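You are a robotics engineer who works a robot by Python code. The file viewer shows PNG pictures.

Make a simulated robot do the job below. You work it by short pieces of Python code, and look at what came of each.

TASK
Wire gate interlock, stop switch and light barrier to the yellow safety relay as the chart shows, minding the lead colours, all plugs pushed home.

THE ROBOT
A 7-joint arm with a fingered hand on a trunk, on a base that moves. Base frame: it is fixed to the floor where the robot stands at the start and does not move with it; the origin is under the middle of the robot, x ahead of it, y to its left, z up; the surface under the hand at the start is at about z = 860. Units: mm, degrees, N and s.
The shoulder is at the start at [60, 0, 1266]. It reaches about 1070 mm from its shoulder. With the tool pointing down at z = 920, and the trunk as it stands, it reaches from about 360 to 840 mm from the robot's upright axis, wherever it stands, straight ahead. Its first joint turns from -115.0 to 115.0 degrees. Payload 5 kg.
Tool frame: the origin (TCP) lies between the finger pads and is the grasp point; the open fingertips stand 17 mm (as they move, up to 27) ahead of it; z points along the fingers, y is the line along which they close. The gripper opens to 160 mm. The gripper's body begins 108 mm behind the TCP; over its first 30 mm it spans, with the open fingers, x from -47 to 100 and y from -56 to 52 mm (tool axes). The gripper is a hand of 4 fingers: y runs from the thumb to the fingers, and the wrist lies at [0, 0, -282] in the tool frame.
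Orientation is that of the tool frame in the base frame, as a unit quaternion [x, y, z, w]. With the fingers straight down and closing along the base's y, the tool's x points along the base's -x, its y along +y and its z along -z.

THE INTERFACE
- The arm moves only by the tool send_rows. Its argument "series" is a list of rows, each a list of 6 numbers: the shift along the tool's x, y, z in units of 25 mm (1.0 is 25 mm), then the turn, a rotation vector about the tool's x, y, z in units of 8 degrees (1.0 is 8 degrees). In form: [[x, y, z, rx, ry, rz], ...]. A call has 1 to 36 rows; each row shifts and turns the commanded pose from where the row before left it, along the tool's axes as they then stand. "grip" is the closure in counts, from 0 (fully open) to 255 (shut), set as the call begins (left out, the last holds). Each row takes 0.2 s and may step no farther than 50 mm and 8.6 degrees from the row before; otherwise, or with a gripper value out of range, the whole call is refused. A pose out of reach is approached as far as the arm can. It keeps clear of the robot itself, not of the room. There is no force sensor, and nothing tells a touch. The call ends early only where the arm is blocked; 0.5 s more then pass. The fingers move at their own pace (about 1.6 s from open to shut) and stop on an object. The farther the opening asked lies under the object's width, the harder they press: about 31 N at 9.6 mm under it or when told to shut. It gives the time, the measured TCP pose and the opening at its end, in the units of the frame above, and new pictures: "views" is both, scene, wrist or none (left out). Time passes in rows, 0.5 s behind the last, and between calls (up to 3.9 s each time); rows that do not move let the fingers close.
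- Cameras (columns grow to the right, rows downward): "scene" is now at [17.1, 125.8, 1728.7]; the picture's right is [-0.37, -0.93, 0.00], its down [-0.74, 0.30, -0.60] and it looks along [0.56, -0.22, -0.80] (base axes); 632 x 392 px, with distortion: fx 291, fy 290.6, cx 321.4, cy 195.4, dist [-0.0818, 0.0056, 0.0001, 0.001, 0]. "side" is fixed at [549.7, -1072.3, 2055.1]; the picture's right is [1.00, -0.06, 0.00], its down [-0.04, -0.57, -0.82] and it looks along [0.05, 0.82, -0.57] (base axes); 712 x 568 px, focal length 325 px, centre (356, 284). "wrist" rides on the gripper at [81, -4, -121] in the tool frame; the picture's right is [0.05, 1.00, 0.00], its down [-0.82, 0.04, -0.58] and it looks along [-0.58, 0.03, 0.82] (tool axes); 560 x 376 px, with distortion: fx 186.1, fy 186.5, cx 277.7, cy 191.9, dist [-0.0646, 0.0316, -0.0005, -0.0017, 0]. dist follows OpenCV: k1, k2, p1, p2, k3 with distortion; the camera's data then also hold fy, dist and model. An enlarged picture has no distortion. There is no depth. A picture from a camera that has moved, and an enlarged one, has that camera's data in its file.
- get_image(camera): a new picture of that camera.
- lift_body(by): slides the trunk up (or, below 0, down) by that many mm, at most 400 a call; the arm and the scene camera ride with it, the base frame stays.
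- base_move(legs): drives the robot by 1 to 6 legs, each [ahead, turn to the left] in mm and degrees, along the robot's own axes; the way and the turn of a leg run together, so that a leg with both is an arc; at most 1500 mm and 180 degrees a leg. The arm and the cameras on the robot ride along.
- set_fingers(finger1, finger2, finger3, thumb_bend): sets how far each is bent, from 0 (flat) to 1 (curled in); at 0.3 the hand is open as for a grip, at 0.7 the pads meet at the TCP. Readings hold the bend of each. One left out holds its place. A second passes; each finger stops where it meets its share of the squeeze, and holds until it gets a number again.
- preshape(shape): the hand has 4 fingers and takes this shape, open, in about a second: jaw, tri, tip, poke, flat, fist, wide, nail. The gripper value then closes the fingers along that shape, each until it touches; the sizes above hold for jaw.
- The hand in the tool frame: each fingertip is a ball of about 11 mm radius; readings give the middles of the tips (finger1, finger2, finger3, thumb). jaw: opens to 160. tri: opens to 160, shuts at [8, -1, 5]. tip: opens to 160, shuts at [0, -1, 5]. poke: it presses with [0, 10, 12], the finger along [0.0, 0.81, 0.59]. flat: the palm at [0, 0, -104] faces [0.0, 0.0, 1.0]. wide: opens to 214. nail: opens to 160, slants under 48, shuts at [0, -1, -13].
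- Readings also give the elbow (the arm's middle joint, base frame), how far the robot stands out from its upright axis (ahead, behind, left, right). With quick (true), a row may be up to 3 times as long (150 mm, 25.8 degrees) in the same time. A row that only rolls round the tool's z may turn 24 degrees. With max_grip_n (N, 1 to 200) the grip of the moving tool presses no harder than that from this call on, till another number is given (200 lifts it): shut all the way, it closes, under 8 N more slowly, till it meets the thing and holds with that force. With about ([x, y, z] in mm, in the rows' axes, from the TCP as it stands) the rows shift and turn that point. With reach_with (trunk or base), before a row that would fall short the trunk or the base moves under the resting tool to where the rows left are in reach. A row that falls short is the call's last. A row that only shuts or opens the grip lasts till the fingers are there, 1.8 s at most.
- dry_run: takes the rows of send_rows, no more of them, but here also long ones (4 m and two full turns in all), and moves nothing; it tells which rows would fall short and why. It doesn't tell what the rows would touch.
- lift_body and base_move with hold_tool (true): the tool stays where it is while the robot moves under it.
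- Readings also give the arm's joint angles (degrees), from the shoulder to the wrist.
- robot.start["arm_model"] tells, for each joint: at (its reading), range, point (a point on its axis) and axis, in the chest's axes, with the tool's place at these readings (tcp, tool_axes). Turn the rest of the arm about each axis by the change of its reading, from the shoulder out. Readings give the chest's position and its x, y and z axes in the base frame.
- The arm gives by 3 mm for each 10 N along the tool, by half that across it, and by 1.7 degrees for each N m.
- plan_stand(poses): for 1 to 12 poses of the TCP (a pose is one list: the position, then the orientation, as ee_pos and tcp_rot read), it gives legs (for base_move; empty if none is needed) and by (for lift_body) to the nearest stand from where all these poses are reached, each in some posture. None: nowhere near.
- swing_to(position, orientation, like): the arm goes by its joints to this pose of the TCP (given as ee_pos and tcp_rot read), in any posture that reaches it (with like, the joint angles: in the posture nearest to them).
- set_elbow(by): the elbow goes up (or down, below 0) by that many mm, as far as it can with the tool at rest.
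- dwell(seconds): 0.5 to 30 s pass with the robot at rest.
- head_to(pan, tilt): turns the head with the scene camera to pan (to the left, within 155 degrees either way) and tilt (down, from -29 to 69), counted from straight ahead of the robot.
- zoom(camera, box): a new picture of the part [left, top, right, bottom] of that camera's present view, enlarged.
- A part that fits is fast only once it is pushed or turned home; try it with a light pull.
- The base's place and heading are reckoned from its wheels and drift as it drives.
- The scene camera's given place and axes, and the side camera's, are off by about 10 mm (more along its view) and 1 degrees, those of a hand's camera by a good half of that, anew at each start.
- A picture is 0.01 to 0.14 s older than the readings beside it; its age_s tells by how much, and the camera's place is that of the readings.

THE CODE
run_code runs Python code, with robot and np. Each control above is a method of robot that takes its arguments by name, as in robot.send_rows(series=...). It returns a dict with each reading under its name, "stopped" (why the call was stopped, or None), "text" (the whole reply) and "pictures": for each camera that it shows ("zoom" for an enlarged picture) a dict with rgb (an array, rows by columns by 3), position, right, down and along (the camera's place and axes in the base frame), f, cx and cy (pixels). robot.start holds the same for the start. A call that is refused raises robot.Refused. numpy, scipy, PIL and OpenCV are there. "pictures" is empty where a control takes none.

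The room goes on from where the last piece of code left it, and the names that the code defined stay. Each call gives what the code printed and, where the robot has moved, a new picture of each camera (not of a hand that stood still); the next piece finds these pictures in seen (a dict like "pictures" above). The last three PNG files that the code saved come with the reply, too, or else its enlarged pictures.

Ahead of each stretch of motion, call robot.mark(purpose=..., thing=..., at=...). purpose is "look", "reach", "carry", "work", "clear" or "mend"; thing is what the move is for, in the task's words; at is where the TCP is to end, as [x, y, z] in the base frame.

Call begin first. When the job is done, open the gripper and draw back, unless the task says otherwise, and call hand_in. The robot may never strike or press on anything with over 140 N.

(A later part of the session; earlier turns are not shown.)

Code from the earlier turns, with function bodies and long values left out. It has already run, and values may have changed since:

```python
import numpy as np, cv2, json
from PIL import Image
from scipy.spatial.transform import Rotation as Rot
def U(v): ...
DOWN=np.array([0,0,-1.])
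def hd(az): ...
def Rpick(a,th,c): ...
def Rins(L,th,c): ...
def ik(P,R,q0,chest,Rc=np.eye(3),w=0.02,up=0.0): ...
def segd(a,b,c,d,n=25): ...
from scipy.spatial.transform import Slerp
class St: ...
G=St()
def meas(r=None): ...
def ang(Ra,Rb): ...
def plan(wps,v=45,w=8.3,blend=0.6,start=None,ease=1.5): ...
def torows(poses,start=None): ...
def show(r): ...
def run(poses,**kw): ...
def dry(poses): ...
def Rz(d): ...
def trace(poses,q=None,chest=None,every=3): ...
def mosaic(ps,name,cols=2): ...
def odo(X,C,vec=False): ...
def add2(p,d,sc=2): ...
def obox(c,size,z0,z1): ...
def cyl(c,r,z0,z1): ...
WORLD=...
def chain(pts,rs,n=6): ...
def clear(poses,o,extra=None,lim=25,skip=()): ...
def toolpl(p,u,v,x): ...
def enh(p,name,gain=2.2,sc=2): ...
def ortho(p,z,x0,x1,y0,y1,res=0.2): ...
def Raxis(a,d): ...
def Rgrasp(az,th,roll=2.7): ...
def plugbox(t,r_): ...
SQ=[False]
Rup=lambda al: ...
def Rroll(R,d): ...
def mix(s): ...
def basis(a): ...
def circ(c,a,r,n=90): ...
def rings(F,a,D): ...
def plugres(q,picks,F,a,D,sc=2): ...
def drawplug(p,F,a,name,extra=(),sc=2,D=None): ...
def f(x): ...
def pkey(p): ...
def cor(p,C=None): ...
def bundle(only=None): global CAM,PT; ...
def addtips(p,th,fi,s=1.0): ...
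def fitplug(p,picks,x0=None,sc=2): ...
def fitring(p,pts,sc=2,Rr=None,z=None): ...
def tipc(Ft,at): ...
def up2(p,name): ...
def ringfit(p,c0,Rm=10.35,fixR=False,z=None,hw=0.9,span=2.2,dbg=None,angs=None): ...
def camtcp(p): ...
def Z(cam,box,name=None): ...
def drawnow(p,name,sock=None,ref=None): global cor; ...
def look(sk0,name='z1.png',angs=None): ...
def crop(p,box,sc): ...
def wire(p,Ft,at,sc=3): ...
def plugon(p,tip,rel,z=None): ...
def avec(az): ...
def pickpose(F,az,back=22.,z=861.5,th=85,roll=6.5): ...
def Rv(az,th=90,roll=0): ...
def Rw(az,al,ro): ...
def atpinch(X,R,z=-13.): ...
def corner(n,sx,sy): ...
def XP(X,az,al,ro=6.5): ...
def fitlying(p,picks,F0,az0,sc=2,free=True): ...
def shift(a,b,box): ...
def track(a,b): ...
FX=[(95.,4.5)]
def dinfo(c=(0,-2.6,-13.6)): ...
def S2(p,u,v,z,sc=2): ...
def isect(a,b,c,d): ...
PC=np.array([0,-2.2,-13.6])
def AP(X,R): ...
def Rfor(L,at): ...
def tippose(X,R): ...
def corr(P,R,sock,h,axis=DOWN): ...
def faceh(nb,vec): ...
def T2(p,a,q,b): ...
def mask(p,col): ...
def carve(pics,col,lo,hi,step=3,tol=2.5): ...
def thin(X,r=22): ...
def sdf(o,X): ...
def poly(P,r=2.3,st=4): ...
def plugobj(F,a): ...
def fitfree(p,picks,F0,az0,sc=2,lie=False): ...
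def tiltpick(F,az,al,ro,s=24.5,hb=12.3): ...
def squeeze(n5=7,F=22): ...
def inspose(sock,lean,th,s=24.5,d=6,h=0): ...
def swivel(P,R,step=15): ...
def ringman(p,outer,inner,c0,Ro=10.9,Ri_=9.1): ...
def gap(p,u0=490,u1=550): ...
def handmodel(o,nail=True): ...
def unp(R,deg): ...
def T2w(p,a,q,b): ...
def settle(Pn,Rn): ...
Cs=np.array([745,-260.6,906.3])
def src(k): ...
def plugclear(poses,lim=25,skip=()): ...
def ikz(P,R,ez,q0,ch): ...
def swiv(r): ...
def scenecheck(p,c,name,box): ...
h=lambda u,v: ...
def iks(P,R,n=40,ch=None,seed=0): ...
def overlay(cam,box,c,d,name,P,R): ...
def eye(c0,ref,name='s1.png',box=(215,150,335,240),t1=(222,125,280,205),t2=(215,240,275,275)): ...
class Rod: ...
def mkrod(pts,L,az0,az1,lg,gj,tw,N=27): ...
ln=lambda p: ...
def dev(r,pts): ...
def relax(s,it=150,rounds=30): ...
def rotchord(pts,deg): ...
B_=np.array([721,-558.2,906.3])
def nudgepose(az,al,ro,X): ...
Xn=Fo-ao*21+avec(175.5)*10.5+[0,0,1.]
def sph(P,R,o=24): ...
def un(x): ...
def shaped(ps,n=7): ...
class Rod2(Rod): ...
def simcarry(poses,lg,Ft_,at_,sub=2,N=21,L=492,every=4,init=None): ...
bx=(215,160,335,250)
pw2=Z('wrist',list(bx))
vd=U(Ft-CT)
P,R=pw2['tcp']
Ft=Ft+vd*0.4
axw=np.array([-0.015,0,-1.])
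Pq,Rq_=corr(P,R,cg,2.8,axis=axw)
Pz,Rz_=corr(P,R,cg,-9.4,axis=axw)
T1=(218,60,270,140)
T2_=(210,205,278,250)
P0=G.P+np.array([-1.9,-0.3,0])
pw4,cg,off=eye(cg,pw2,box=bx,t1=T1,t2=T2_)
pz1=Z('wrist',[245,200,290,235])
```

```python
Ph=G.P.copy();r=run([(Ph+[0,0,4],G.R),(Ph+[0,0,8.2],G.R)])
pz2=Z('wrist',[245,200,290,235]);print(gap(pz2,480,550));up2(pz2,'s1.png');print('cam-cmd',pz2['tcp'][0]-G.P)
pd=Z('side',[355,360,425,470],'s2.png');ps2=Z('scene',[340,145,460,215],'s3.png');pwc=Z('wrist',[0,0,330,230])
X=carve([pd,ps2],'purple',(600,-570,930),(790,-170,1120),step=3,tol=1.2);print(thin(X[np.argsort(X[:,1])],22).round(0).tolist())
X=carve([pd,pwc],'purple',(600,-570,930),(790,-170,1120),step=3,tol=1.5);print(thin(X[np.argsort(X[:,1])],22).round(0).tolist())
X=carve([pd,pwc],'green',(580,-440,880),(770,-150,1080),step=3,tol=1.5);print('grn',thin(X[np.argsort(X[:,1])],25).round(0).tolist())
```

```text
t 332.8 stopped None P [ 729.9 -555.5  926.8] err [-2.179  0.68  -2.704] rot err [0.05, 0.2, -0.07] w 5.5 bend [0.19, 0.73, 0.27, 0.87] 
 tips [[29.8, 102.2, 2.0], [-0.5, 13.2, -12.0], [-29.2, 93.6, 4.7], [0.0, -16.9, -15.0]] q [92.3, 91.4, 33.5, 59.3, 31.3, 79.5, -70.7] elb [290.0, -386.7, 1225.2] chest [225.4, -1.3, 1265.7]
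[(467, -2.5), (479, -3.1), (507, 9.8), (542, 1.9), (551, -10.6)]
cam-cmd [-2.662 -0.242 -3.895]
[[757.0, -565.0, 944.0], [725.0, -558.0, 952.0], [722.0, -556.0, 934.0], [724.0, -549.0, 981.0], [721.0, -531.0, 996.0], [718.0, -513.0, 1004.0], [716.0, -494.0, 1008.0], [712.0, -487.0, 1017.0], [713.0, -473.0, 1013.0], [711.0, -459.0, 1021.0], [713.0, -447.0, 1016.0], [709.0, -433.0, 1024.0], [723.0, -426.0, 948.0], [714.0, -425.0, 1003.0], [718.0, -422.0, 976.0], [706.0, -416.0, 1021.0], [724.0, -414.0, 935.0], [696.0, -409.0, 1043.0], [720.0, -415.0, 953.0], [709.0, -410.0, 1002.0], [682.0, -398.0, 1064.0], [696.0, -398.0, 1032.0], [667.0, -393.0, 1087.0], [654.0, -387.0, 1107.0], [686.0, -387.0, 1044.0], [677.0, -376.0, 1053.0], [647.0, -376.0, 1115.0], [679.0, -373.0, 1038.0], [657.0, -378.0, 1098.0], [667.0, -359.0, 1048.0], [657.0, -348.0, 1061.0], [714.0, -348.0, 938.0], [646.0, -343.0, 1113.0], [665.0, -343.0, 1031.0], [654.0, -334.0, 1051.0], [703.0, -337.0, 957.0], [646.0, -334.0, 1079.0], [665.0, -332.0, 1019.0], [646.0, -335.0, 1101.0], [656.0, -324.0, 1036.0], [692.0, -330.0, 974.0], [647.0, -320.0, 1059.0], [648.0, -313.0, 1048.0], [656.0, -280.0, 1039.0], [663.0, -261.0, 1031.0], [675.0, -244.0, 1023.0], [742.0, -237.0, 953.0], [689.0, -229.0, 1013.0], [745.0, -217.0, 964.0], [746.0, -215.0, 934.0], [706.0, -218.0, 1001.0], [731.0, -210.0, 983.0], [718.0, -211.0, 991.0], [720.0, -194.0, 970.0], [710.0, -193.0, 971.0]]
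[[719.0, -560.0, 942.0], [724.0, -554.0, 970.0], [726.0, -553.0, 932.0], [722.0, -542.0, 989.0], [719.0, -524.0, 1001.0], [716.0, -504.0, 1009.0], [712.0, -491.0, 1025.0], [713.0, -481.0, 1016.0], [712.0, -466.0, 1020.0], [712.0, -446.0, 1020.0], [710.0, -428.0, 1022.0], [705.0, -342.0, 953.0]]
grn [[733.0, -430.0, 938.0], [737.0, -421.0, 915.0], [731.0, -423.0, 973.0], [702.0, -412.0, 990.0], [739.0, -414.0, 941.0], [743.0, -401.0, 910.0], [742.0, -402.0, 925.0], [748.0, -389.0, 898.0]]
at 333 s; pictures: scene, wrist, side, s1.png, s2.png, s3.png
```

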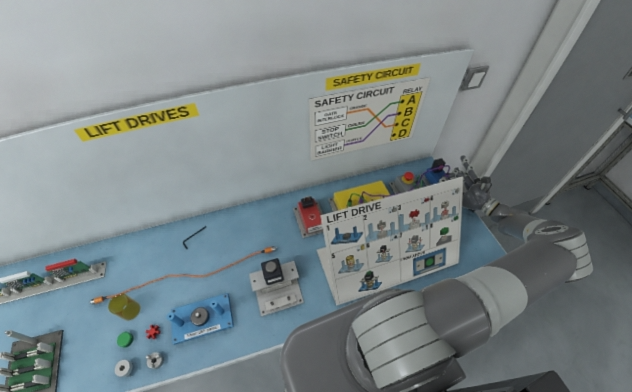

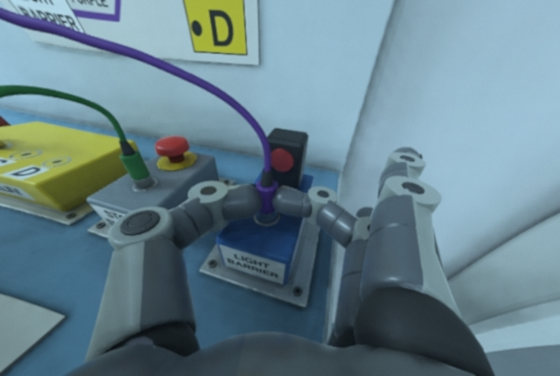

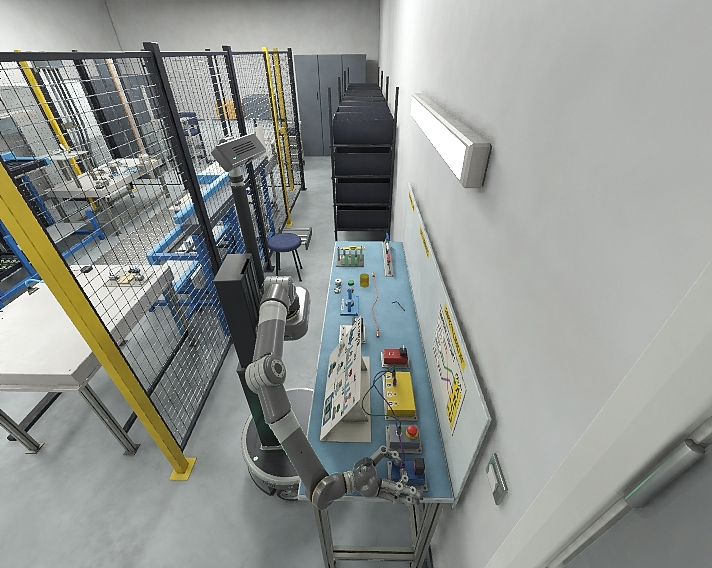

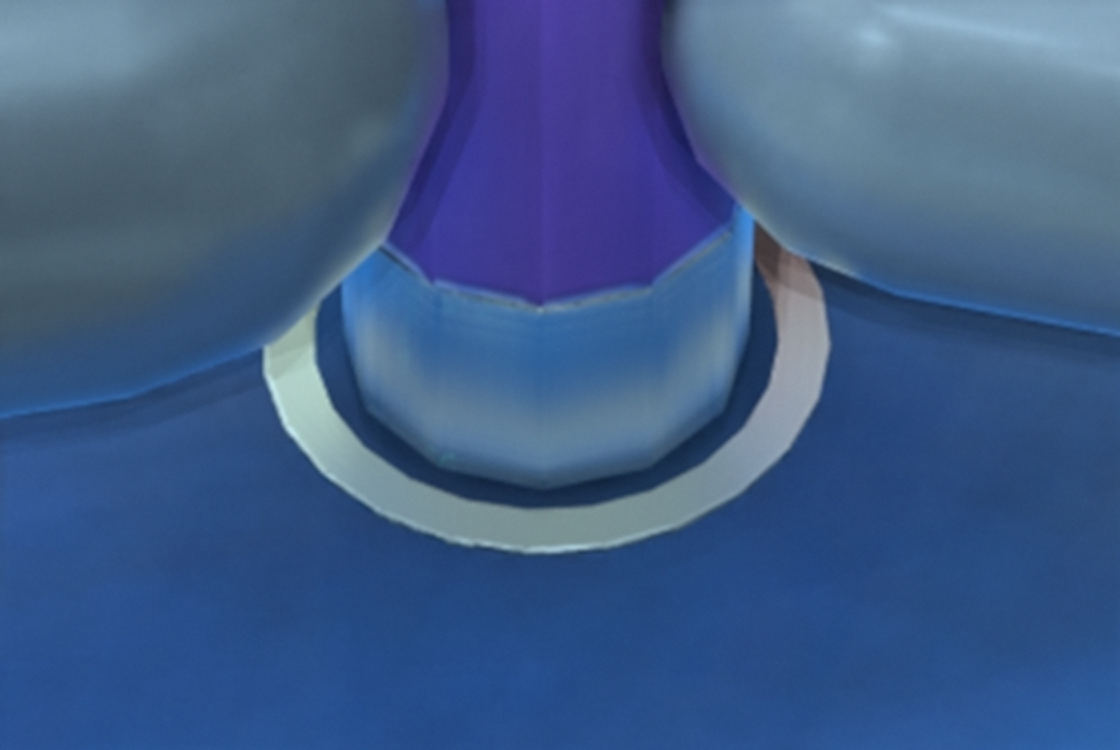

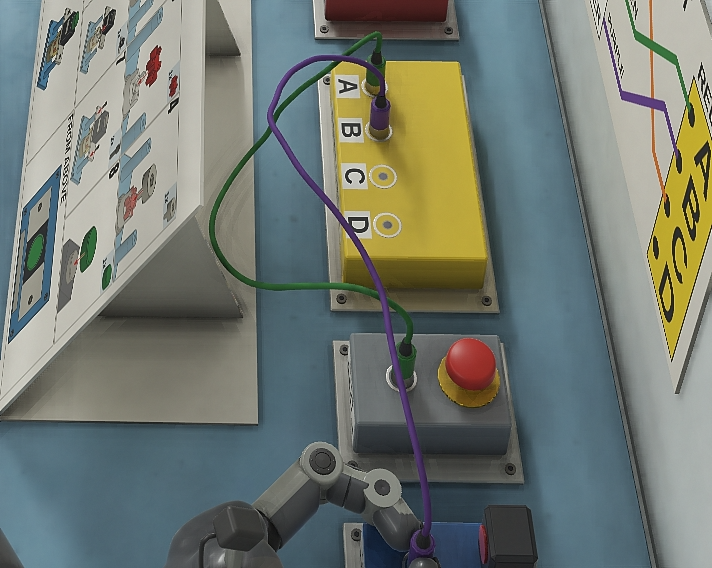

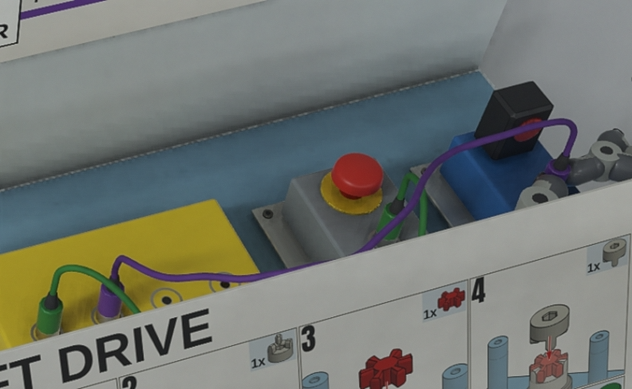

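```python
WORLD['pcab']=poly([(748,-217,940),(745,-215,968),(731,-210,984),(706,-218,1001),(689,-229,1013),(663,-261,1031),(652,-300,1042),(656,-330,1045),(667,-359,1043),(686,-387,1035),(700,-410,1026),(710,-433,1021),(713,-473,1015),(718,-513,1004),(722,-542,989),(724,-554,970),(721,-558,940)],3)
WORLD['gcab']=poly([(751,-173,940),(751,-173,965),(745,-172,980),(730,-180,978),(700,-195,965),(669,-213,950),(651,-226,936),(629,-250,925),(612,-290,920),(618,-335,926),(642,-368,948),(660,-384,964),(681,-398,979),(704,-411,989),(728,-421,977),(733,-428,945)],4)
WORLD['plugP']=plugobj(B_,DOWN)
SQ[0]=True;FX[0]=(95,4.5)
for th in(55,58):
  for a in(-72,-76):print(th,a,end=' ');clear([inspose(Cs,a,th,s=23,d=4,h=h_) for h_ in(0,30,60,90,120)],14,lim=22)
SQ[0]=False
Pr=G.P+[-0.3,0.2,-1.5];R0=G.R.copy();X0=Pr+R0@PC;Lb=avec(193.6);dP=np.array([-2.3,-0.6,-2.4])
Ph_,Rq=nudgepose(241,20,4,Xn+avec(175.5)*2.5);Ph_=Ph_+[2,1,2.5]
W22=[AP(X0+Lb*26+[0,0,10],unp(R0,4)),AP(X0+Lb*44+[0,-8,85],unp(R0,26)),XP([722,-520,1120],198,-28,2),XP([735,-330,1135],212,2,3),XP([728,-60,1085],232,18,4),(Ph_+[8,-22,92],Rq),(Ph_+[3,0,26],Rq)]
p22=plan(W22,v=45,w=8.3,blend=0.6,ease=2.5,start=(Pr,R0));print(len(p22))
clear([(P+dP,R) for P,R in p22[:7]],24,lim=22);clear(p22[7:],24,lim=35);q=trace(p22,every=3);dry(p22)
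```

```text
55 -72 [(('f3', 'relay'), (8.1, 0)), (('thumb', 'relay'), (12.6, 0)), (('f2', 'relay'), (12.7, 0)), (('block', 'estop'), (16.0, 0)), (('palm', 'gcab'), (19.5, 0))]
55 -76 [(('f3', 'relay'), (9.5, 0)), (('thumb', 'relay'), (12.6, 0)), (('f2', 'relay'), (12.7, 0)), (('palm', 'gcab'), (14.9, 0)), (('block', 'estop'), (15.9, 0)), (('thumb', 'pcab'), (21.0, 3)), (('palm', 'pcab'), (21.5, 1))]
58 -72 [(('f3', 'relay'), (7.5, 0)), (('block', 'estop'), (10.3, 0)), (('thumb', 'relay'), (12.6, 0)), (('f2', 'relay'), (12.8, 0)), (('palm', 'gcab'), (15.6, 0))]
58 -76 [(('f3', 'relay'), (8.7, 0)), (('block', 'estop'), (10.3, 0)), (('palm', 'gcab'), (10.6, 0)), (('thumb', 'relay'), (12.6, 0)), (('f2', 'relay'), (12.8, 0)), (('palm', 'pcab'), (20.2, 1)), (('thumb', 'pcab'), (21.0, 3))]
26
[(('thumb', 'plugP'), (5.2, 0)), (('f2', 'plugP'), (5.3, 0)), (('thumb', 'pcab'), (11.5, 0)), (('f2', 'pcab'), (12.2, 0)), (('f2', 'bluebox'), (13.5, 0)), (('thumb', 'bluebox'), (13.6, 0)), (('block', 'table'), (19.0, 0))]
[(('thumb', 'motor'), (14.5, 17)), (('thumb', 'o1'), (17.8, 18)), (('thumb', 'o1rel'), (23.3, 18)), (('thumb', 'flange'), (24.9, 18)), (('f2', 'o1'), (25.5, 18)), (('thumb', 'table'), (33.1, 18))]
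0 [ 724. -558.  932.] [ 93.  90.  33.  61.  31.  79. -70.] e0.0 elb [ 286. -389. 1234.] card 244
3 [ 692. -571.  995.] [ 96.  70.  33.  75.  23.  63. -50.] e0.0 elb [ 270. -377. 1366.] card 188
6 [ 714. -538. 1074.] [ 89.  51.  35.  83.   2.  54. -18.] e0.0 elb [ 316. -322. 1483.] card 146
9 [ 731. -442. 1114.] [ 78.  38.  38.  92. -26.  57.   9.] e0.0 elb [ 364. -251. 1553.] card 134
12 [ 735. -311. 1117.] [ 65.  31.  42. 102. -48.  66.  28.] e0.0 elb [ 402. -193. 1584.] card 136
15 [ 731. -181. 1094.] [ 55.  29.  48. 113. -58.  68.  43.] e0.0 elb [ 430. -156. 1592.] card 126
18 [ 726.  -53. 1063.] [ 39.  35.  53. 115. -69.  76.  57.] e0.0 elb [ 492. -131. 1569.] card 117
21 [722.  58. 991.] [ 24.  48.  52. 114. -79.  78.  72.] e0.0 elb [ 574.  -96. 1509.] card 157
24 [716. 123. 903.] [ 13.  61.  49. 109. -88.  77.  82.] e0.0 elb [ 632.  -53. 1433.] card 215
25 [715. 126. 895.] [ 13.  62.  48. 108. -88.  77.  82.] e0.0 elb [ 636.  -51. 1427.] card 211
26 every row is in reach
fingertips at the last pose, as now bent (base frame): [[817.0, 100.0, 889.0], [727.0, 124.0, 906.0], [781.0, 54.0, 906.0], [701.0, 139.0, 907.0]]
at 333 s; pictures: scene, wrist, side
```

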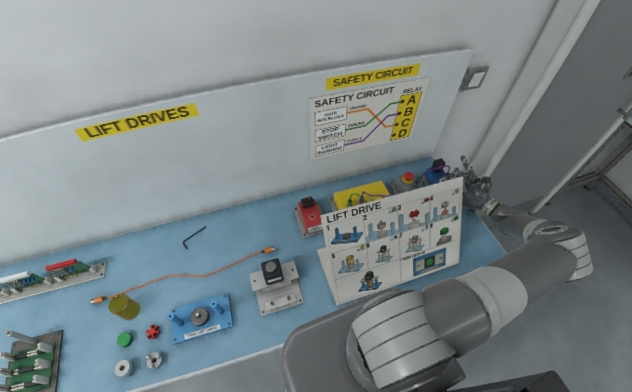

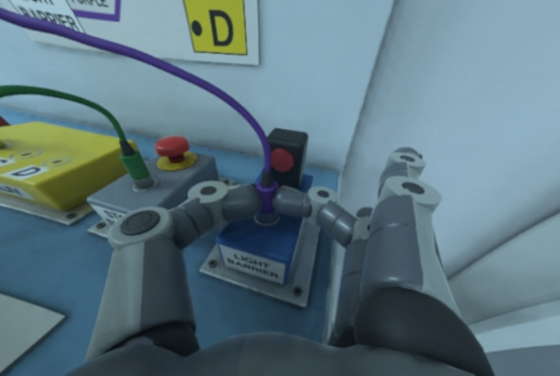

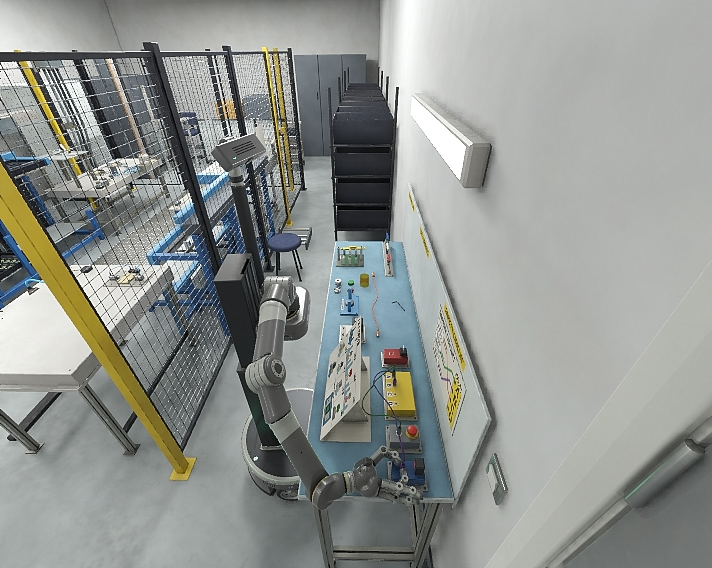

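```python
W22[-2]=(Ph_+[10,-22,92],Rq);W22[-1]=(Ph_+[4,0,26],Rq)
p22=plan(W22,v=45,w=8.3,blend=0.6,ease=2.5,start=(Pr,R0))
robot.mark(purpose='clear',thing='purple plug in the light barrier',at=[float(a) for a in W22[1][0]])
r=run([(Pr,R0)]*3,grip=217,max_grip_n=200)
if r['gripper_width']<19: r=robot.send_rows(series=[[0]*6],grip=217);G.last=r;show(r)
if r['gripper_width']>19:
    robot.mark(purpose='reach',thing='orange plug',at=[float(a) for a in Ph_])
    r=run(p22);swiv(r)
    pw2=Z('wrist',[215,130,335,220]);up2(pw2,'s1.png');print(pw2['tcp'][0])
    pd=Z('side',[350,345,450,490],'s2.png')
    a=Z('side',[396,460,410,476]);b=Z('side',[392,423,406,439]);c=Z('side',[387,368,403,388])
    Image.fromarray(np.hstack([x['rgb'][:,130:580] for x in(a,b,c)])).save('s3.png')
```

```text
t 333.9 stopped None P [ 730.1 -555.7  926.8] err [-1.679  0.28  -1.204] rot err [-0.02, 0.11, 0.03] w 23.2 bend [0.12, 0.69, 0.13, 0.53] 
 tips [[30.2, 112.3, -5.1], [0.1, 22.8, -11.8], [-30.1, 111.5, -4.4], [-0.3, -25.6, -14.9]] q [92.2, 91.6, 33.5, 59.0, 31.2, 79.6, -70.7] elb [290.0, -386.7, 1225.2] chest [225.2, -1.2, 1266.0]
t 339.6 stopped None P [713.4 128.9 892.5] err [-2.677  3.208 -2.664] rot err [-0.05, 0.19, -0.21] w 24.8 bend [0.02, 0.69, 0.01, 0.55] 
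 tips [[29.9, 124.6, -15.0], [0.1, 22.8, -11.8], [-30.4, 125.4, -15.4], [-0.2, -26.0, -13.8]] q [-20.1, 47.8, 6.8, 108.0, -42.6, 50.3, 66.8] elb [576.4, 112.4, 1495.5] chest [225.2, -0.8, 1265.3]
elbow [576.4, 112.4, 1495.5] forearm axis-card 254 (radius 45)
[712.479 127.356 890.944]
at 340 s; pictures: scene, wrist, side, s1.png, s2.png, s3.png
```

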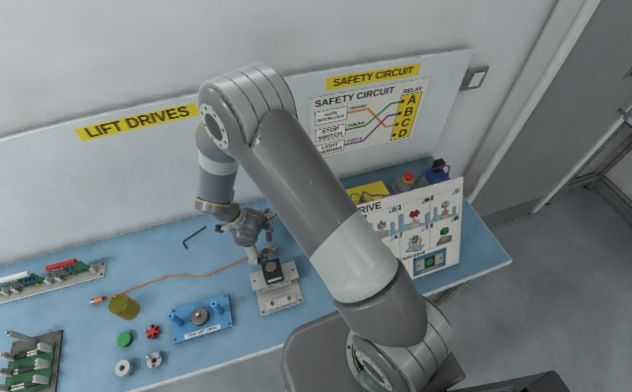

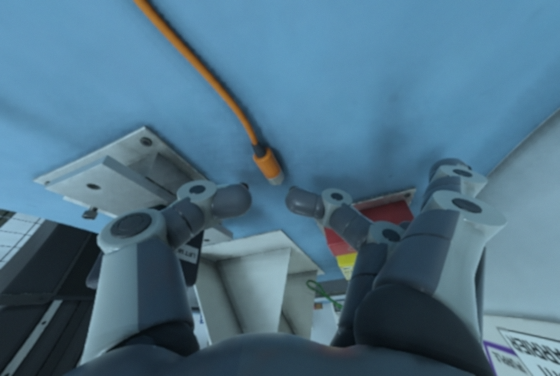

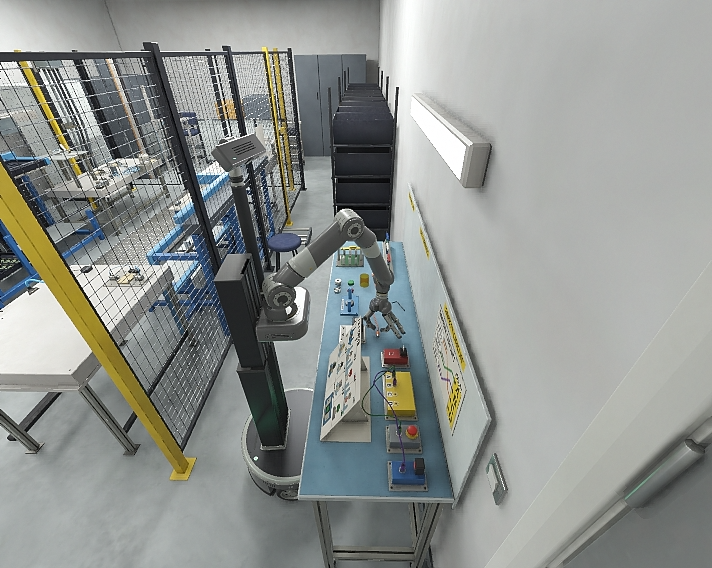

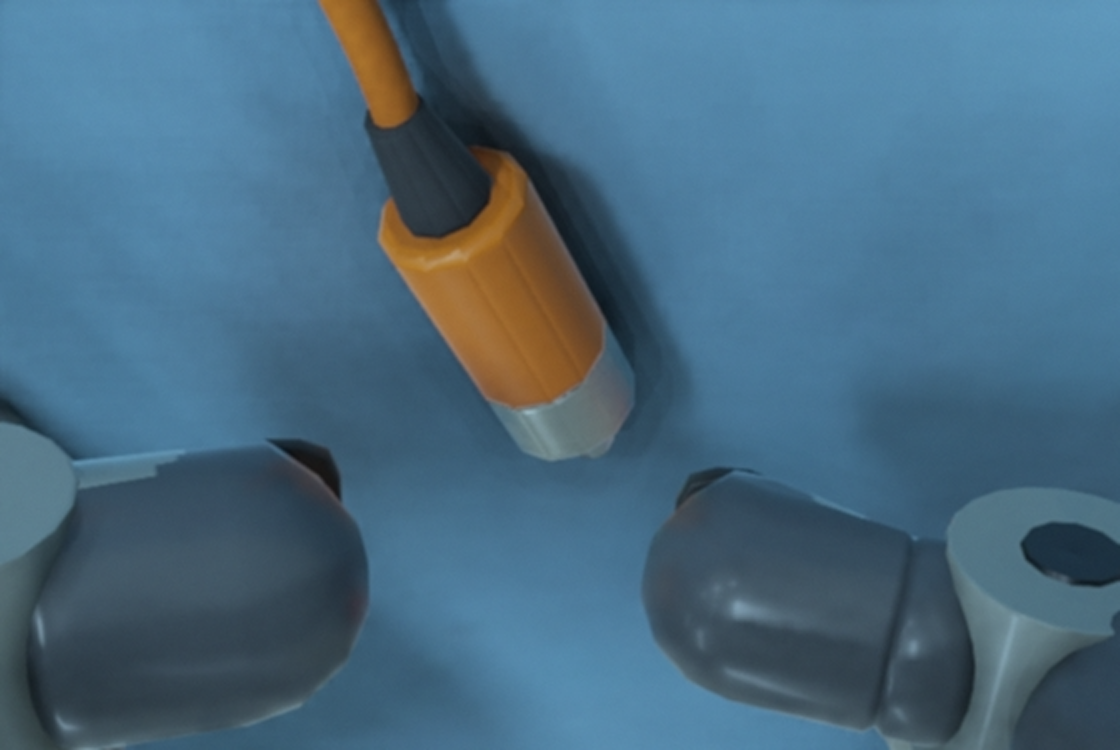

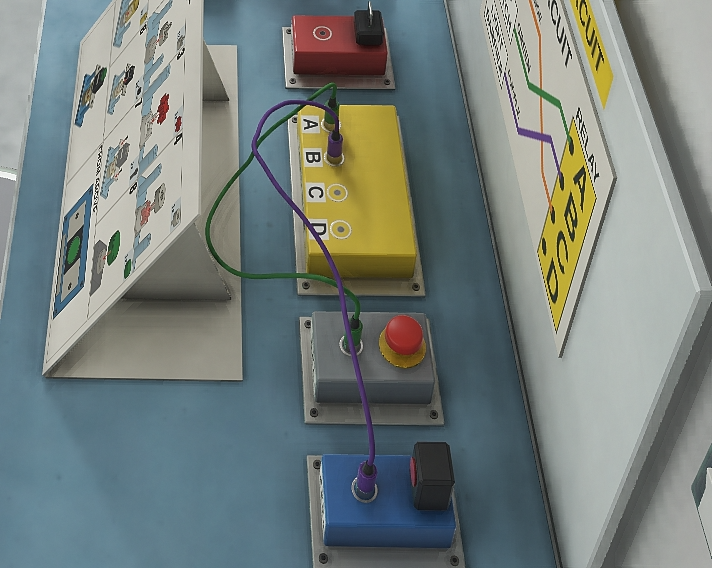

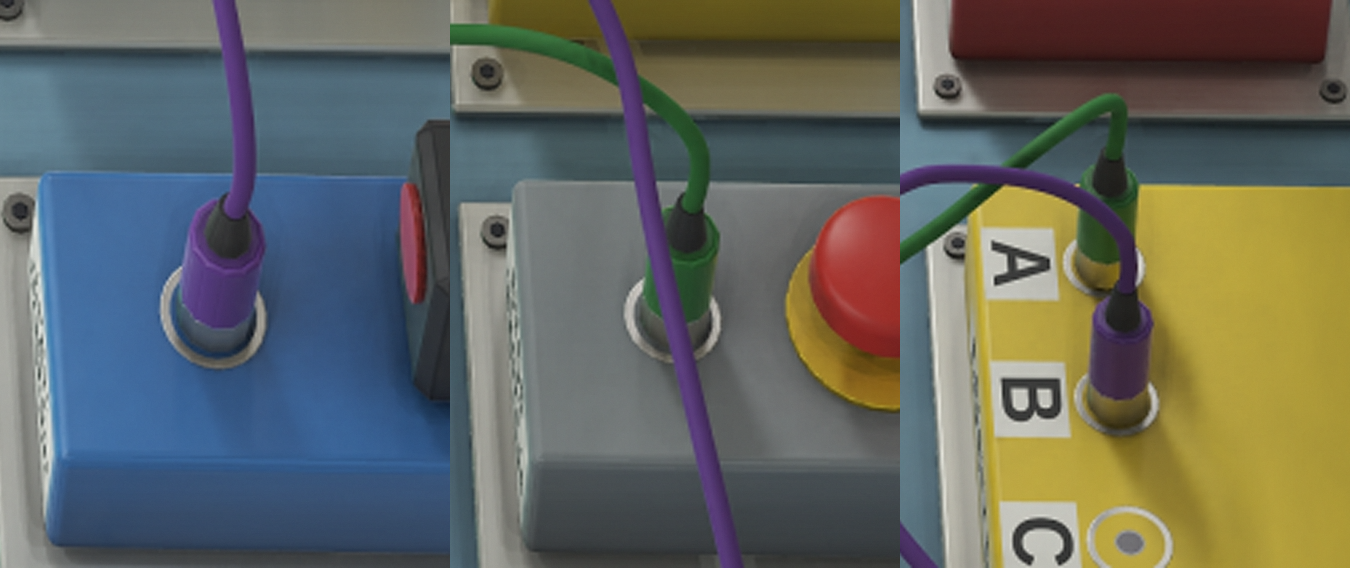

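```python
dc=G.P-pw2['tcp'][0];print(dc)
Fo,ao=fitfree(pw2,dict(sil=[(378,240),(430,318),(485,398),(527,175),(565,250),(603,320)],junc=[(490,400),(520,408),(553,402),(582,383),(603,350)],front=[(525,454),(555,461),(585,454),(615,436),(633,405)],back=[(400,263),(430,270),(465,262),(503,237),(524,200)],rel=[(392,128)],rel0=[(445,237),(475,220)],pin=[(600,457)]),[713,110],-96)
azo=np.degrees(np.arctan2(ao[1],ao[0]));WORLD['o1']=plugobj(np.r_[Fo[:2],867.5],avec(azo));WORLD['o1rel']=poly([np.r_[Fo[:2],867.5]-avec(azo)*34,np.r_[Fo[:2],867.5]-avec(azo)*47],4.3)
Xn=np.r_[Fo[:2],868.3]-avec(azo)*23+avec(azo-90)*11.5
SQ[0]=False
Pp0,_=nudgepose(241,20,4,Xn);clear([(Pp0,Rq)],24,lim=14);print(Pp0,pw2['tcp'][0])
Pp1=Pp0+avec(0)*36;clear([(Pp1,Rq)],24,lim=20,skip=('o1','o1rel'))
for az in(250,258,265):
    Pn,Rn=pickpose(np.r_[Fo[0]+33,Fo[1],867.5],az,back=22,z=858.8,th=87,roll=7.5);print(az,end=' ');clear([(Pn,Rn)],24,lim=22,skip=('o1','o1rel','table'))
```

```text
[ 3.598 -1.664  4.22 ]
face [712.853 109.823 865.737] az -96.2 el 0.1 rms 0.08
[(('thumb', 'o1'), (1.9, 0)), (('f2', 'o1'), (3.7, 0)), (('thumb', 'table'), (4.4, 0)), (('f2', 'table'), (6.5, 0)), (('thumb', 'o1rel'), (6.8, 0)), (('f1', 'table'), (7.0, 0))]
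[715.773 126.159 866.464] [712.479 127.356 890.944]
[(('thumb', 'table'), (4.4, 0)), (('f2', 'table'), (6.5, 0)), (('f1', 'table'), (7.0, 0))]
250 []
258 []
265 []
at 340 s; pictures: none, as the robot has not moved
```

```python
Pp=Pp0+dc+[0,0,-0.9]
robot.mark(purpose='work',thing='orange plug, eased away from the motor',at=[float(a) for a in Pp+[34,0,0]])
p9=plan([(Pp+[0,0,14.],Rq),(Pp,Rq)],v=9,blend=0.3,ease=1)+[(Pp+avec(-4)*s,Rq) for s in (2,8,16,24,31,35)]
r=run(p9)
pw2=Z('wrist',[215,140,335,230]);up2(pw2,'s1.png');print(pw2['tcp'][0])
```

```text
t 341.8 stopped None P [752.1 123.  868.1] err [-2.186  0.947 -1.685] rot err [-0.06, 0.21, -0.16] w 24.8 bend [0.02, 0.69, 0.01, 0.55] 
 tips [[29.9, 124.6, -15.0], [0.1, 22.8, -11.8], [-30.4, 125.4, -15.4], [-0.2, -26.0, -13.8]] q [-18.8, 53.2, 5.9, 100.5, -42.7, 51.8, 63.1] elb [602.4, 109.9, 1466.6] chest [224.9, 0.1, 1265.2]
[750.946 122.055 868.007]
at 342 s; pictures: scene, wrist, side, s1.png
```

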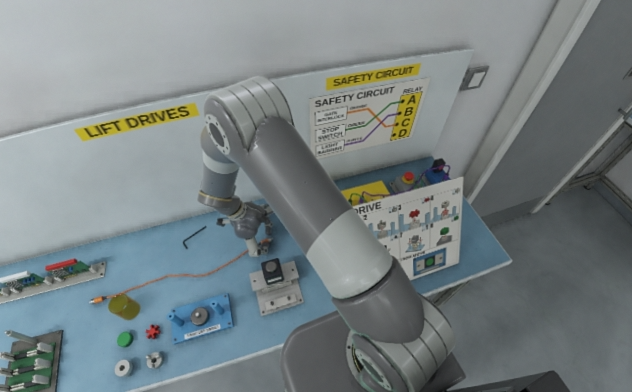

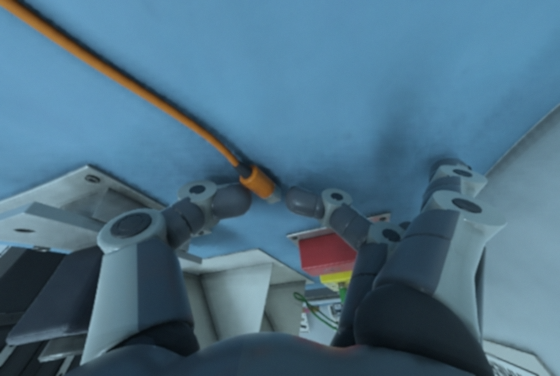

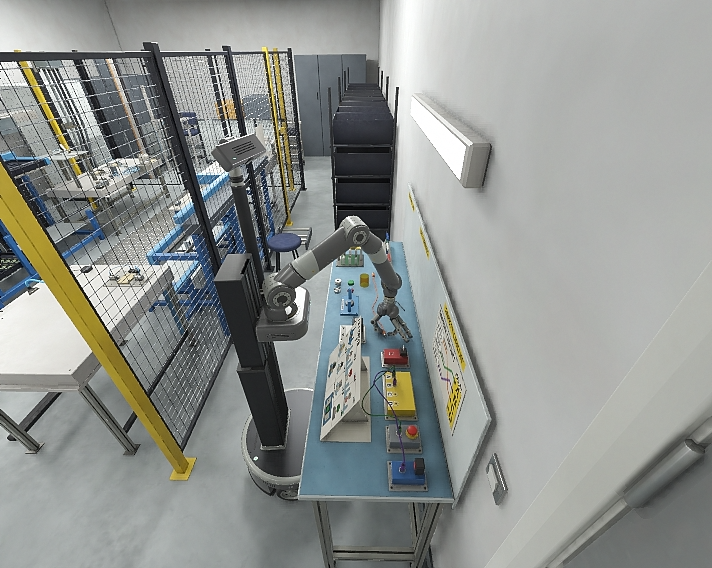

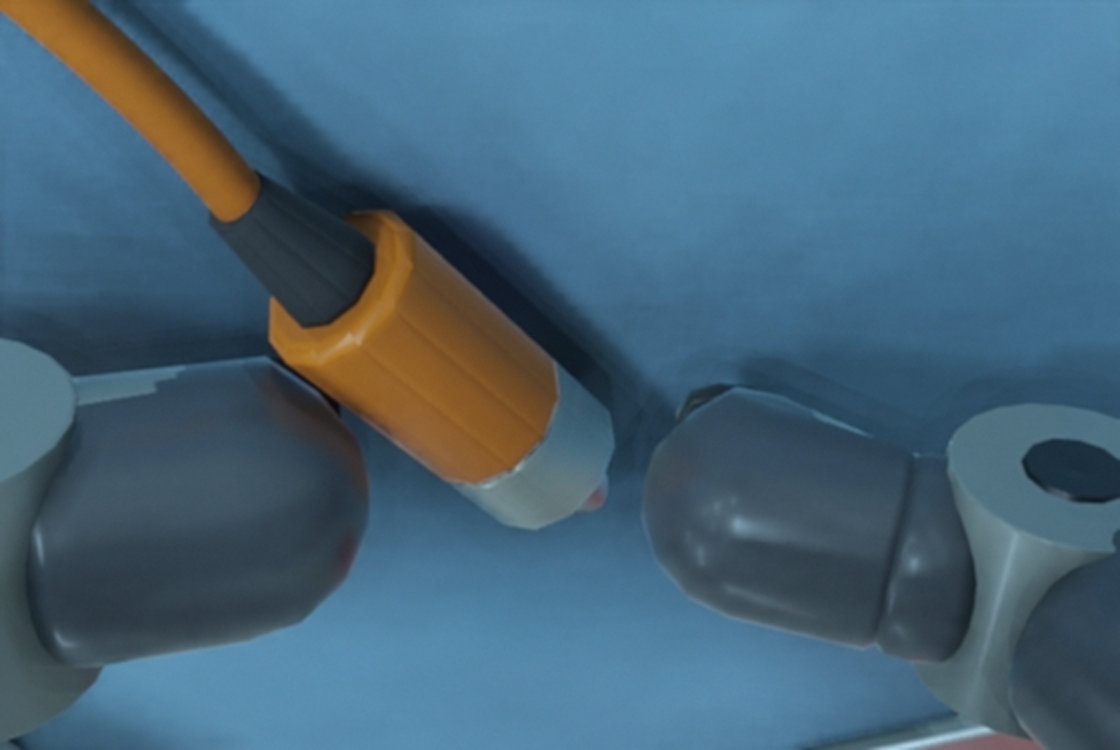

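```python
dc=G.P-pw2['tcp'][0];print(dc)
Fo,ao=fitfree(pw2,dict(sil=[(285,365),(370,425),(450,482),(400,218),(480,292),(555,362)],junc=[(460,484),(490,482),(520,462),(546,432),(557,395)],front=[(500,521),(535,529),(570,514),(600,482),(613,445)],back=[(300,365),(330,360),(365,340),(398,295),(411,250)],rel=[(238,218)],rel0=[(325,323),(360,295)],pin=[(603,505)]),[750,108],-83)
azo=np.degrees(np.arctan2(ao[1],ao[0]));WORLD['o1']=plugobj(np.r_[Fo[:2],867.5],avec(azo));WORLD['o1rel']=poly([np.r_[Fo[:2],867.5]-avec(azo)*34,np.r_[Fo[:2],867.5]-avec(azo)*47],4.3)
Pn,Rn=pickpose(np.r_[Fo[:2],867.5],azo,back=22,z=857.3,th=87,roll=7.5);clear([(Pn+[0,0,1.5],Rn)],24,lim=25);Pn[:2]+=dc[:2]
sl=Slerp([0,1],Rot.from_matrix([G.R,Rn]));X0=G.P+G.R@PC;X1=Pn+Rn@PC
Ws=[AP(X0+[-2.5,0,7],sl(.12).as_matrix()),AP((X0+X1)/2+[-1,0,18],sl(.55).as_matrix()),(Pn+[0,0,21],Rn)]
ps_=plan(Ws,v=9,w=8.3,blend=0.4,ease=1);print(len(ps_));clear([(P-dc,R) for P,R in ps_],24,lim=14)
robot.mark(purpose='reach',thing='orange plug',at=[float(a) for a in Pn])
r=run(ps_)
pw2=Z('wrist',[215,140,335,230]);up2(pw2,'s1.png');print(pw2['tcp'][0])
```

```text
[ 3.34  -0.002  1.778]
face [751.44  113.563 867.314] az -84.4 el -0.2 rms 0.10
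[(('thumb', 'table'), (-2.9, 0)), (('f2', 'table'), (1.0, 0)), (('thumb', 'o1'), (4.0, 0)), (('f2', 'o1'), (4.5, 0)), (('thumb', 'o1rel'), (10.5, 0)), (('f2', 'o1rel'), (11.1, 0)), (('f1', 'table'), (16.3, 0)), (('f3', 'table'), (19.4, 0))]
6
[(('thumb', 'o1'), (2.6, 0)), (('f2', 'o1'), (3.8, 0)), (('thumb', 'table'), (10.4, 0)), (('thumb', 'o1rel'), (10.7, 0)), (('f2', 'table'), (12.4, 0)), (('f1', 'table'), (13.4, 0))]
t 343.2 stopped None P [754.6 136.8 878.1] err [-0.115  1.562 -0.2  ] rot err [-0.29, 0.16, -0.1] w 24.8 bend [0.02, 0.69, 0.01, 0.55] 
 tips [[29.9, 124.6, -15.0], [0.1, 22.8, -11.8], [-30.4, 125.4, -15.4], [-0.2, -26.0, -13.8]] q [-10.2, 44.2, 10.0, 118.1, -50.7, 18.8, 51.1] elb [574.4, 59.9, 1513.7] chest [224.9, -0.3, 1265.2]
[753.906 134.708 876.656]
at 343 s; pictures: scene, wrist, side, s1.png
```

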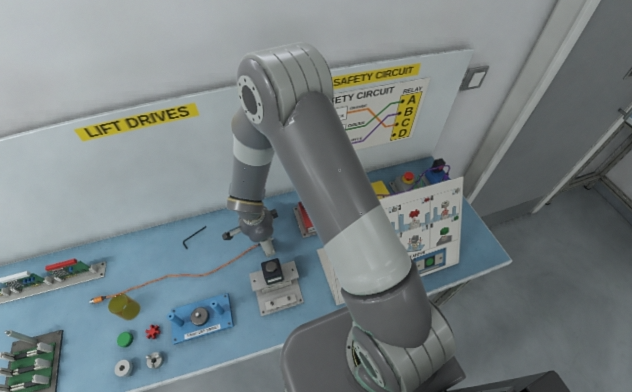

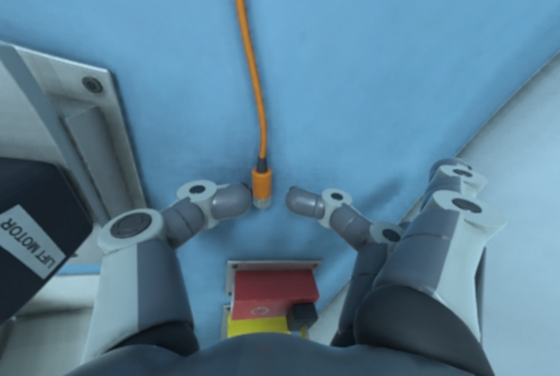

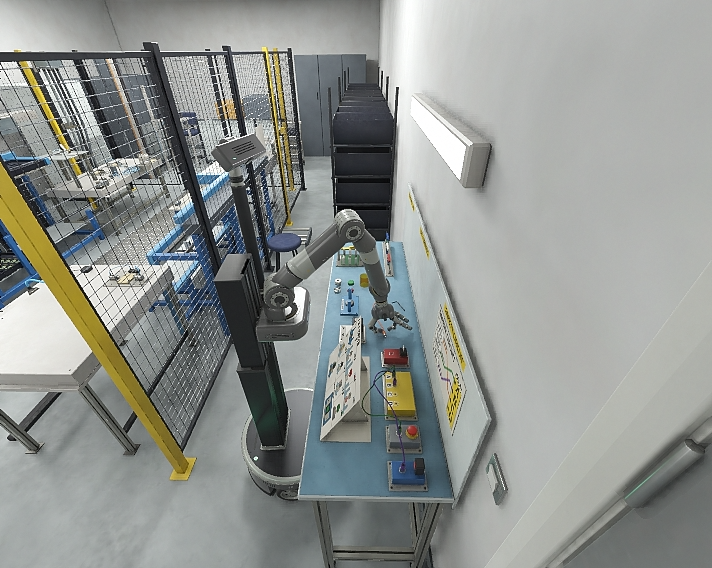

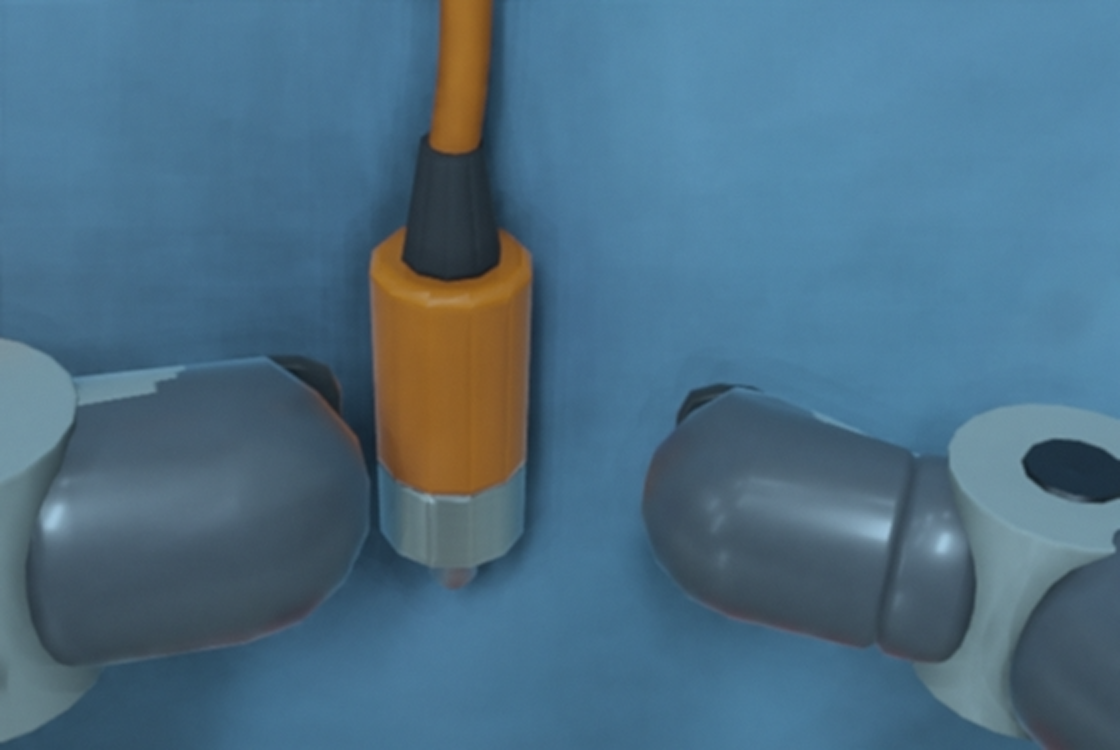

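```python
dc=G.P-pw2['tcp'][0];print(dc)
Fo,ao=fitfree(pw2,dict(sil=[(370,265),(374,370),(379,465),(533,265),(530,370),(526,465)],junc=[(395,480),(430,493),(472,495),(508,483)],front=[(396,551),(430,566),(472,568),(507,553)],back=[(385,292),(420,305),(460,308),(510,300)],rel=[(455,155)],rel0=[(450,280)],pin=[(455,588)]),[750,113],-84)
azo=np.degrees(np.arctan2(ao[1],ao[0]))
Pn,Rn=pickpose(np.r_[Fo[:2],867.5],azo,back=23,z=857.0,th=87,roll=7.5);Pn[:2]+=dc[:2];print(Pn-G.P)
r=run([(np.r_[G.P[:2]*.3+Pn[:2]*.7,Pn[2]+16],Rn)]+[(Pn+[0,0,z],Rn) for z in (9,3,0)])
r=squeeze(5)
robot.mark(purpose='carry',thing='orange plug to relay socket C',at=[747,-252,925])
P,R=G.P.copy(),G.R.copy();r=run([(P+[0,0,z],R) for z in (6,14)])
pw2=Z('wrist',[215,150,335,240]);up2(pw2,'s1.png');print(pw2['tcp'][0])
```

```text
[0.81  0.53  1.644]
face [751.897 113.443 866.566] az -84.1 el -0.7 rms 0.10
[ -2.299   1.406 -21.3  ]
t 344.5 stopped None P [750.  137.3 858.9] err [-2.416  0.656  1.9  ] rot err [0.07, 0.43, -0.01] w 25.8 bend [0.02, 0.69, 0.01, 0.54] 
 tips [[29.9, 124.6, -15.0], [0.1, 22.8, -11.8], [-30.4, 125.4, -15.4], [0.3, -23.1, -15.7]] q [-11.5, 46.6, 8.3, 117.5, -51.0, 16.3, 52.7] elb [585.4, 66.7, 1501.1] chest [225.3, -0.2, 1266.2]
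t 346.3 stopped None P [751.4 137.8 859.2] err [-1.016  1.156  2.2  ] rot err [0.15, 0.35, 0.09] w 12.3 bend [0.2, 0.73, 0.19, 0.56] 
 tips [[29.7, 103.4, -0.2], [0.4, 14.1, -12.1], [-29.6, 104.8, 0.2], [-0.1, -18.6, -16.1]] q [-11.7, 46.7, 8.2, 117.6, -51.1, 15.9, 52.9] elb [582.0, 70.9, 1501.5] chest [225.5, -0.0, 1266.1]
t 347.3 stopped None P [750.9 136.6 859.2] err [-1.516 -0.044  2.2  ] rot err [0.35, -0.12, -0.14] w 10.2 bend [0.23, 0.74, 0.25, 0.88] 
 tips [[30.4, 99.8, 2.6], [0.3, 13.8, -13.2], [-30.2, 97.0, 3.7], [-0.2, -18.2, -15.3]] q [-12.4, 46.5, 7.3, 117.8, -51.2, 15.0, 53.9] elb [586.7, 69.0, 1503.2] chest [225.7, 0.1, 1266.1]
t 348.2 stopped None P [751.1 137.2 869.9] err [-1.316  0.556 -1.1  ] rot err [0.17, 0.03, 0.09] w 9.0 bend [0.26, 0.73, 0.26, 0.88] 
 tips [[29.6, 96.1, 3.7], [0.3, 13.3, -11.8], [-30.4, 96.0, 3.3], [-0.2, -18.2, -15.3]] q [-10.1, 45.0, 10.0, 118.4, -52.7, 17.5, 53.4] elb [582.1, 59.1, 1510.8] chest [224.8, 0.4, 1264.1]
[750.089 135.423 869.741]
at 348 s; pictures: scene, wrist, side, s1.png
```

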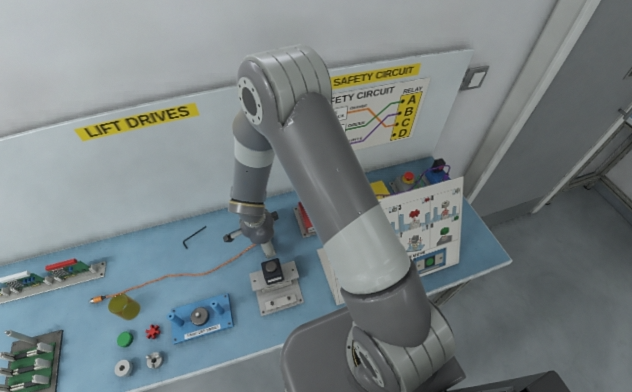

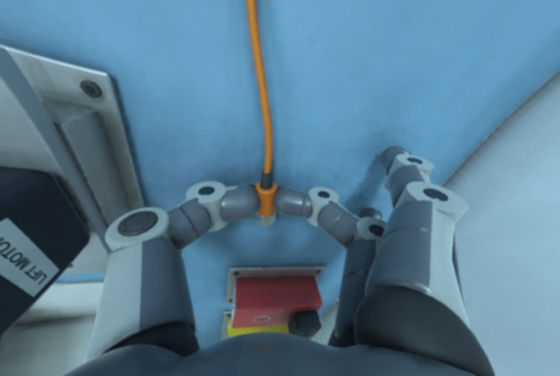

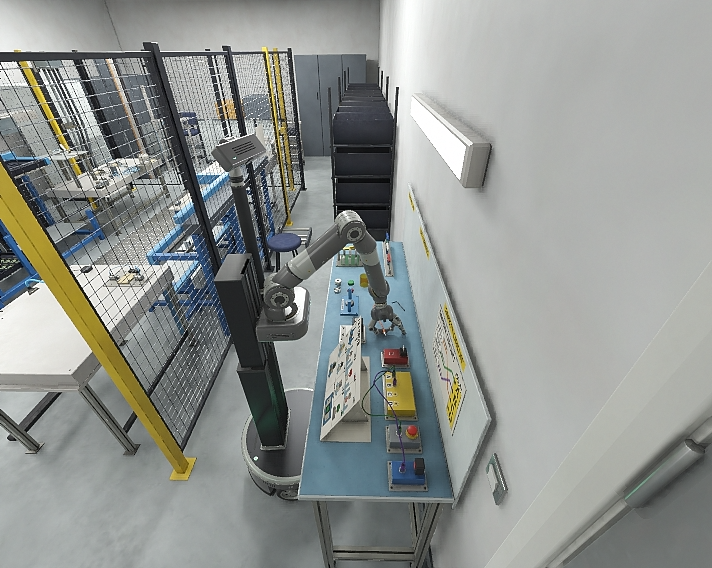

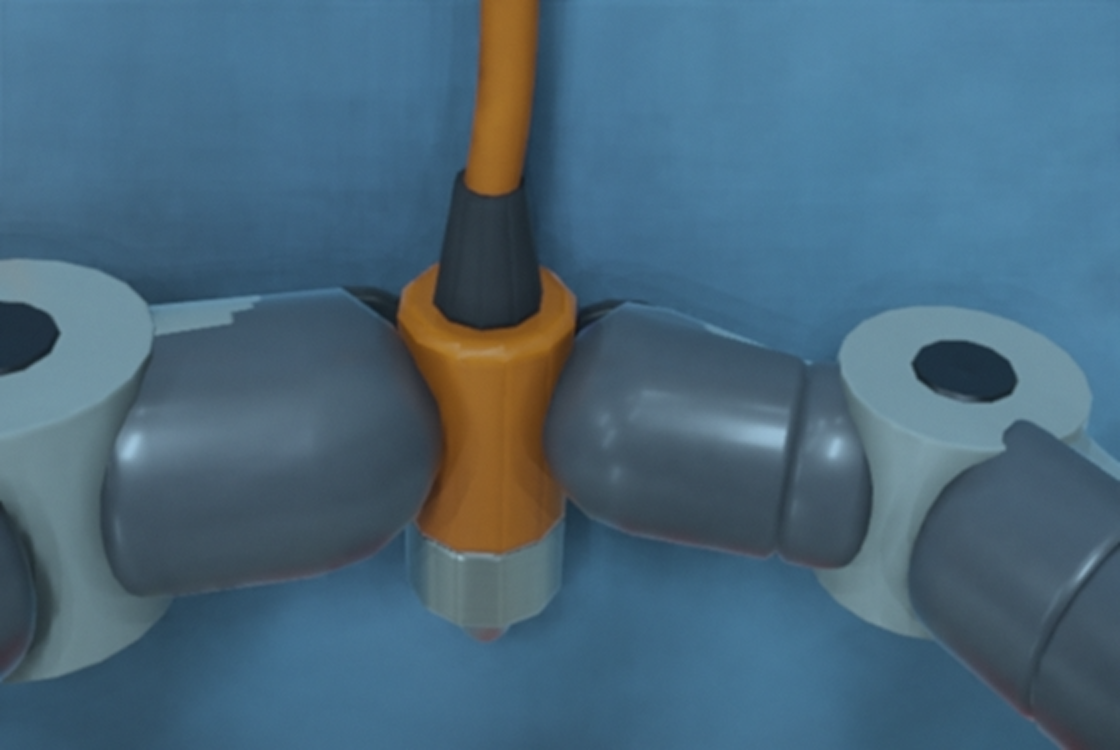

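```python
import inspect
a=Z('scene',[150,120,420,300],'s1.png')
b=Z('side',[340,300,470,490],'s2.png')
c=Z('wrist',[215,150,335,240],'s3.png')
```

```text
at 348 s; pictures: s1.png, s2.png, s3.png
```

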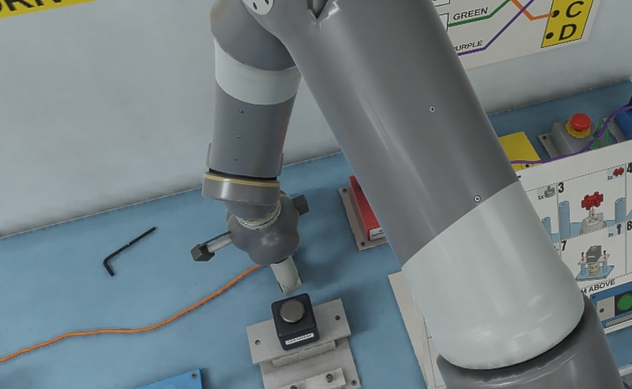

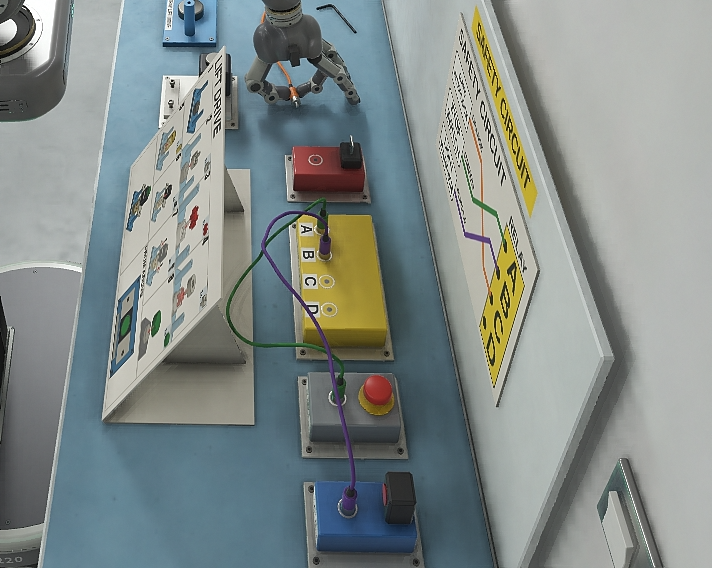

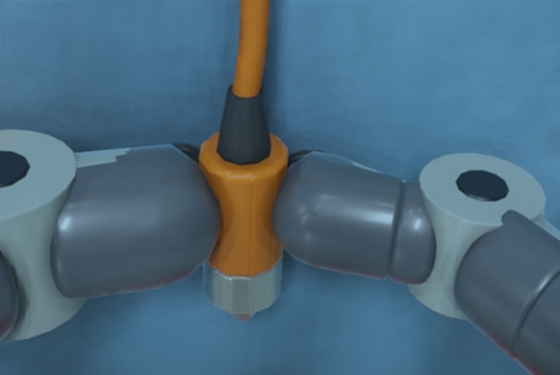

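```python
WORLD.pop('o1',None);WORLD.pop('o1rel',None)
print(SQ,FX)
```

```text
[False] [(95, 4.5)]
at 348 s; pictures: none, as the robot has not moved
```

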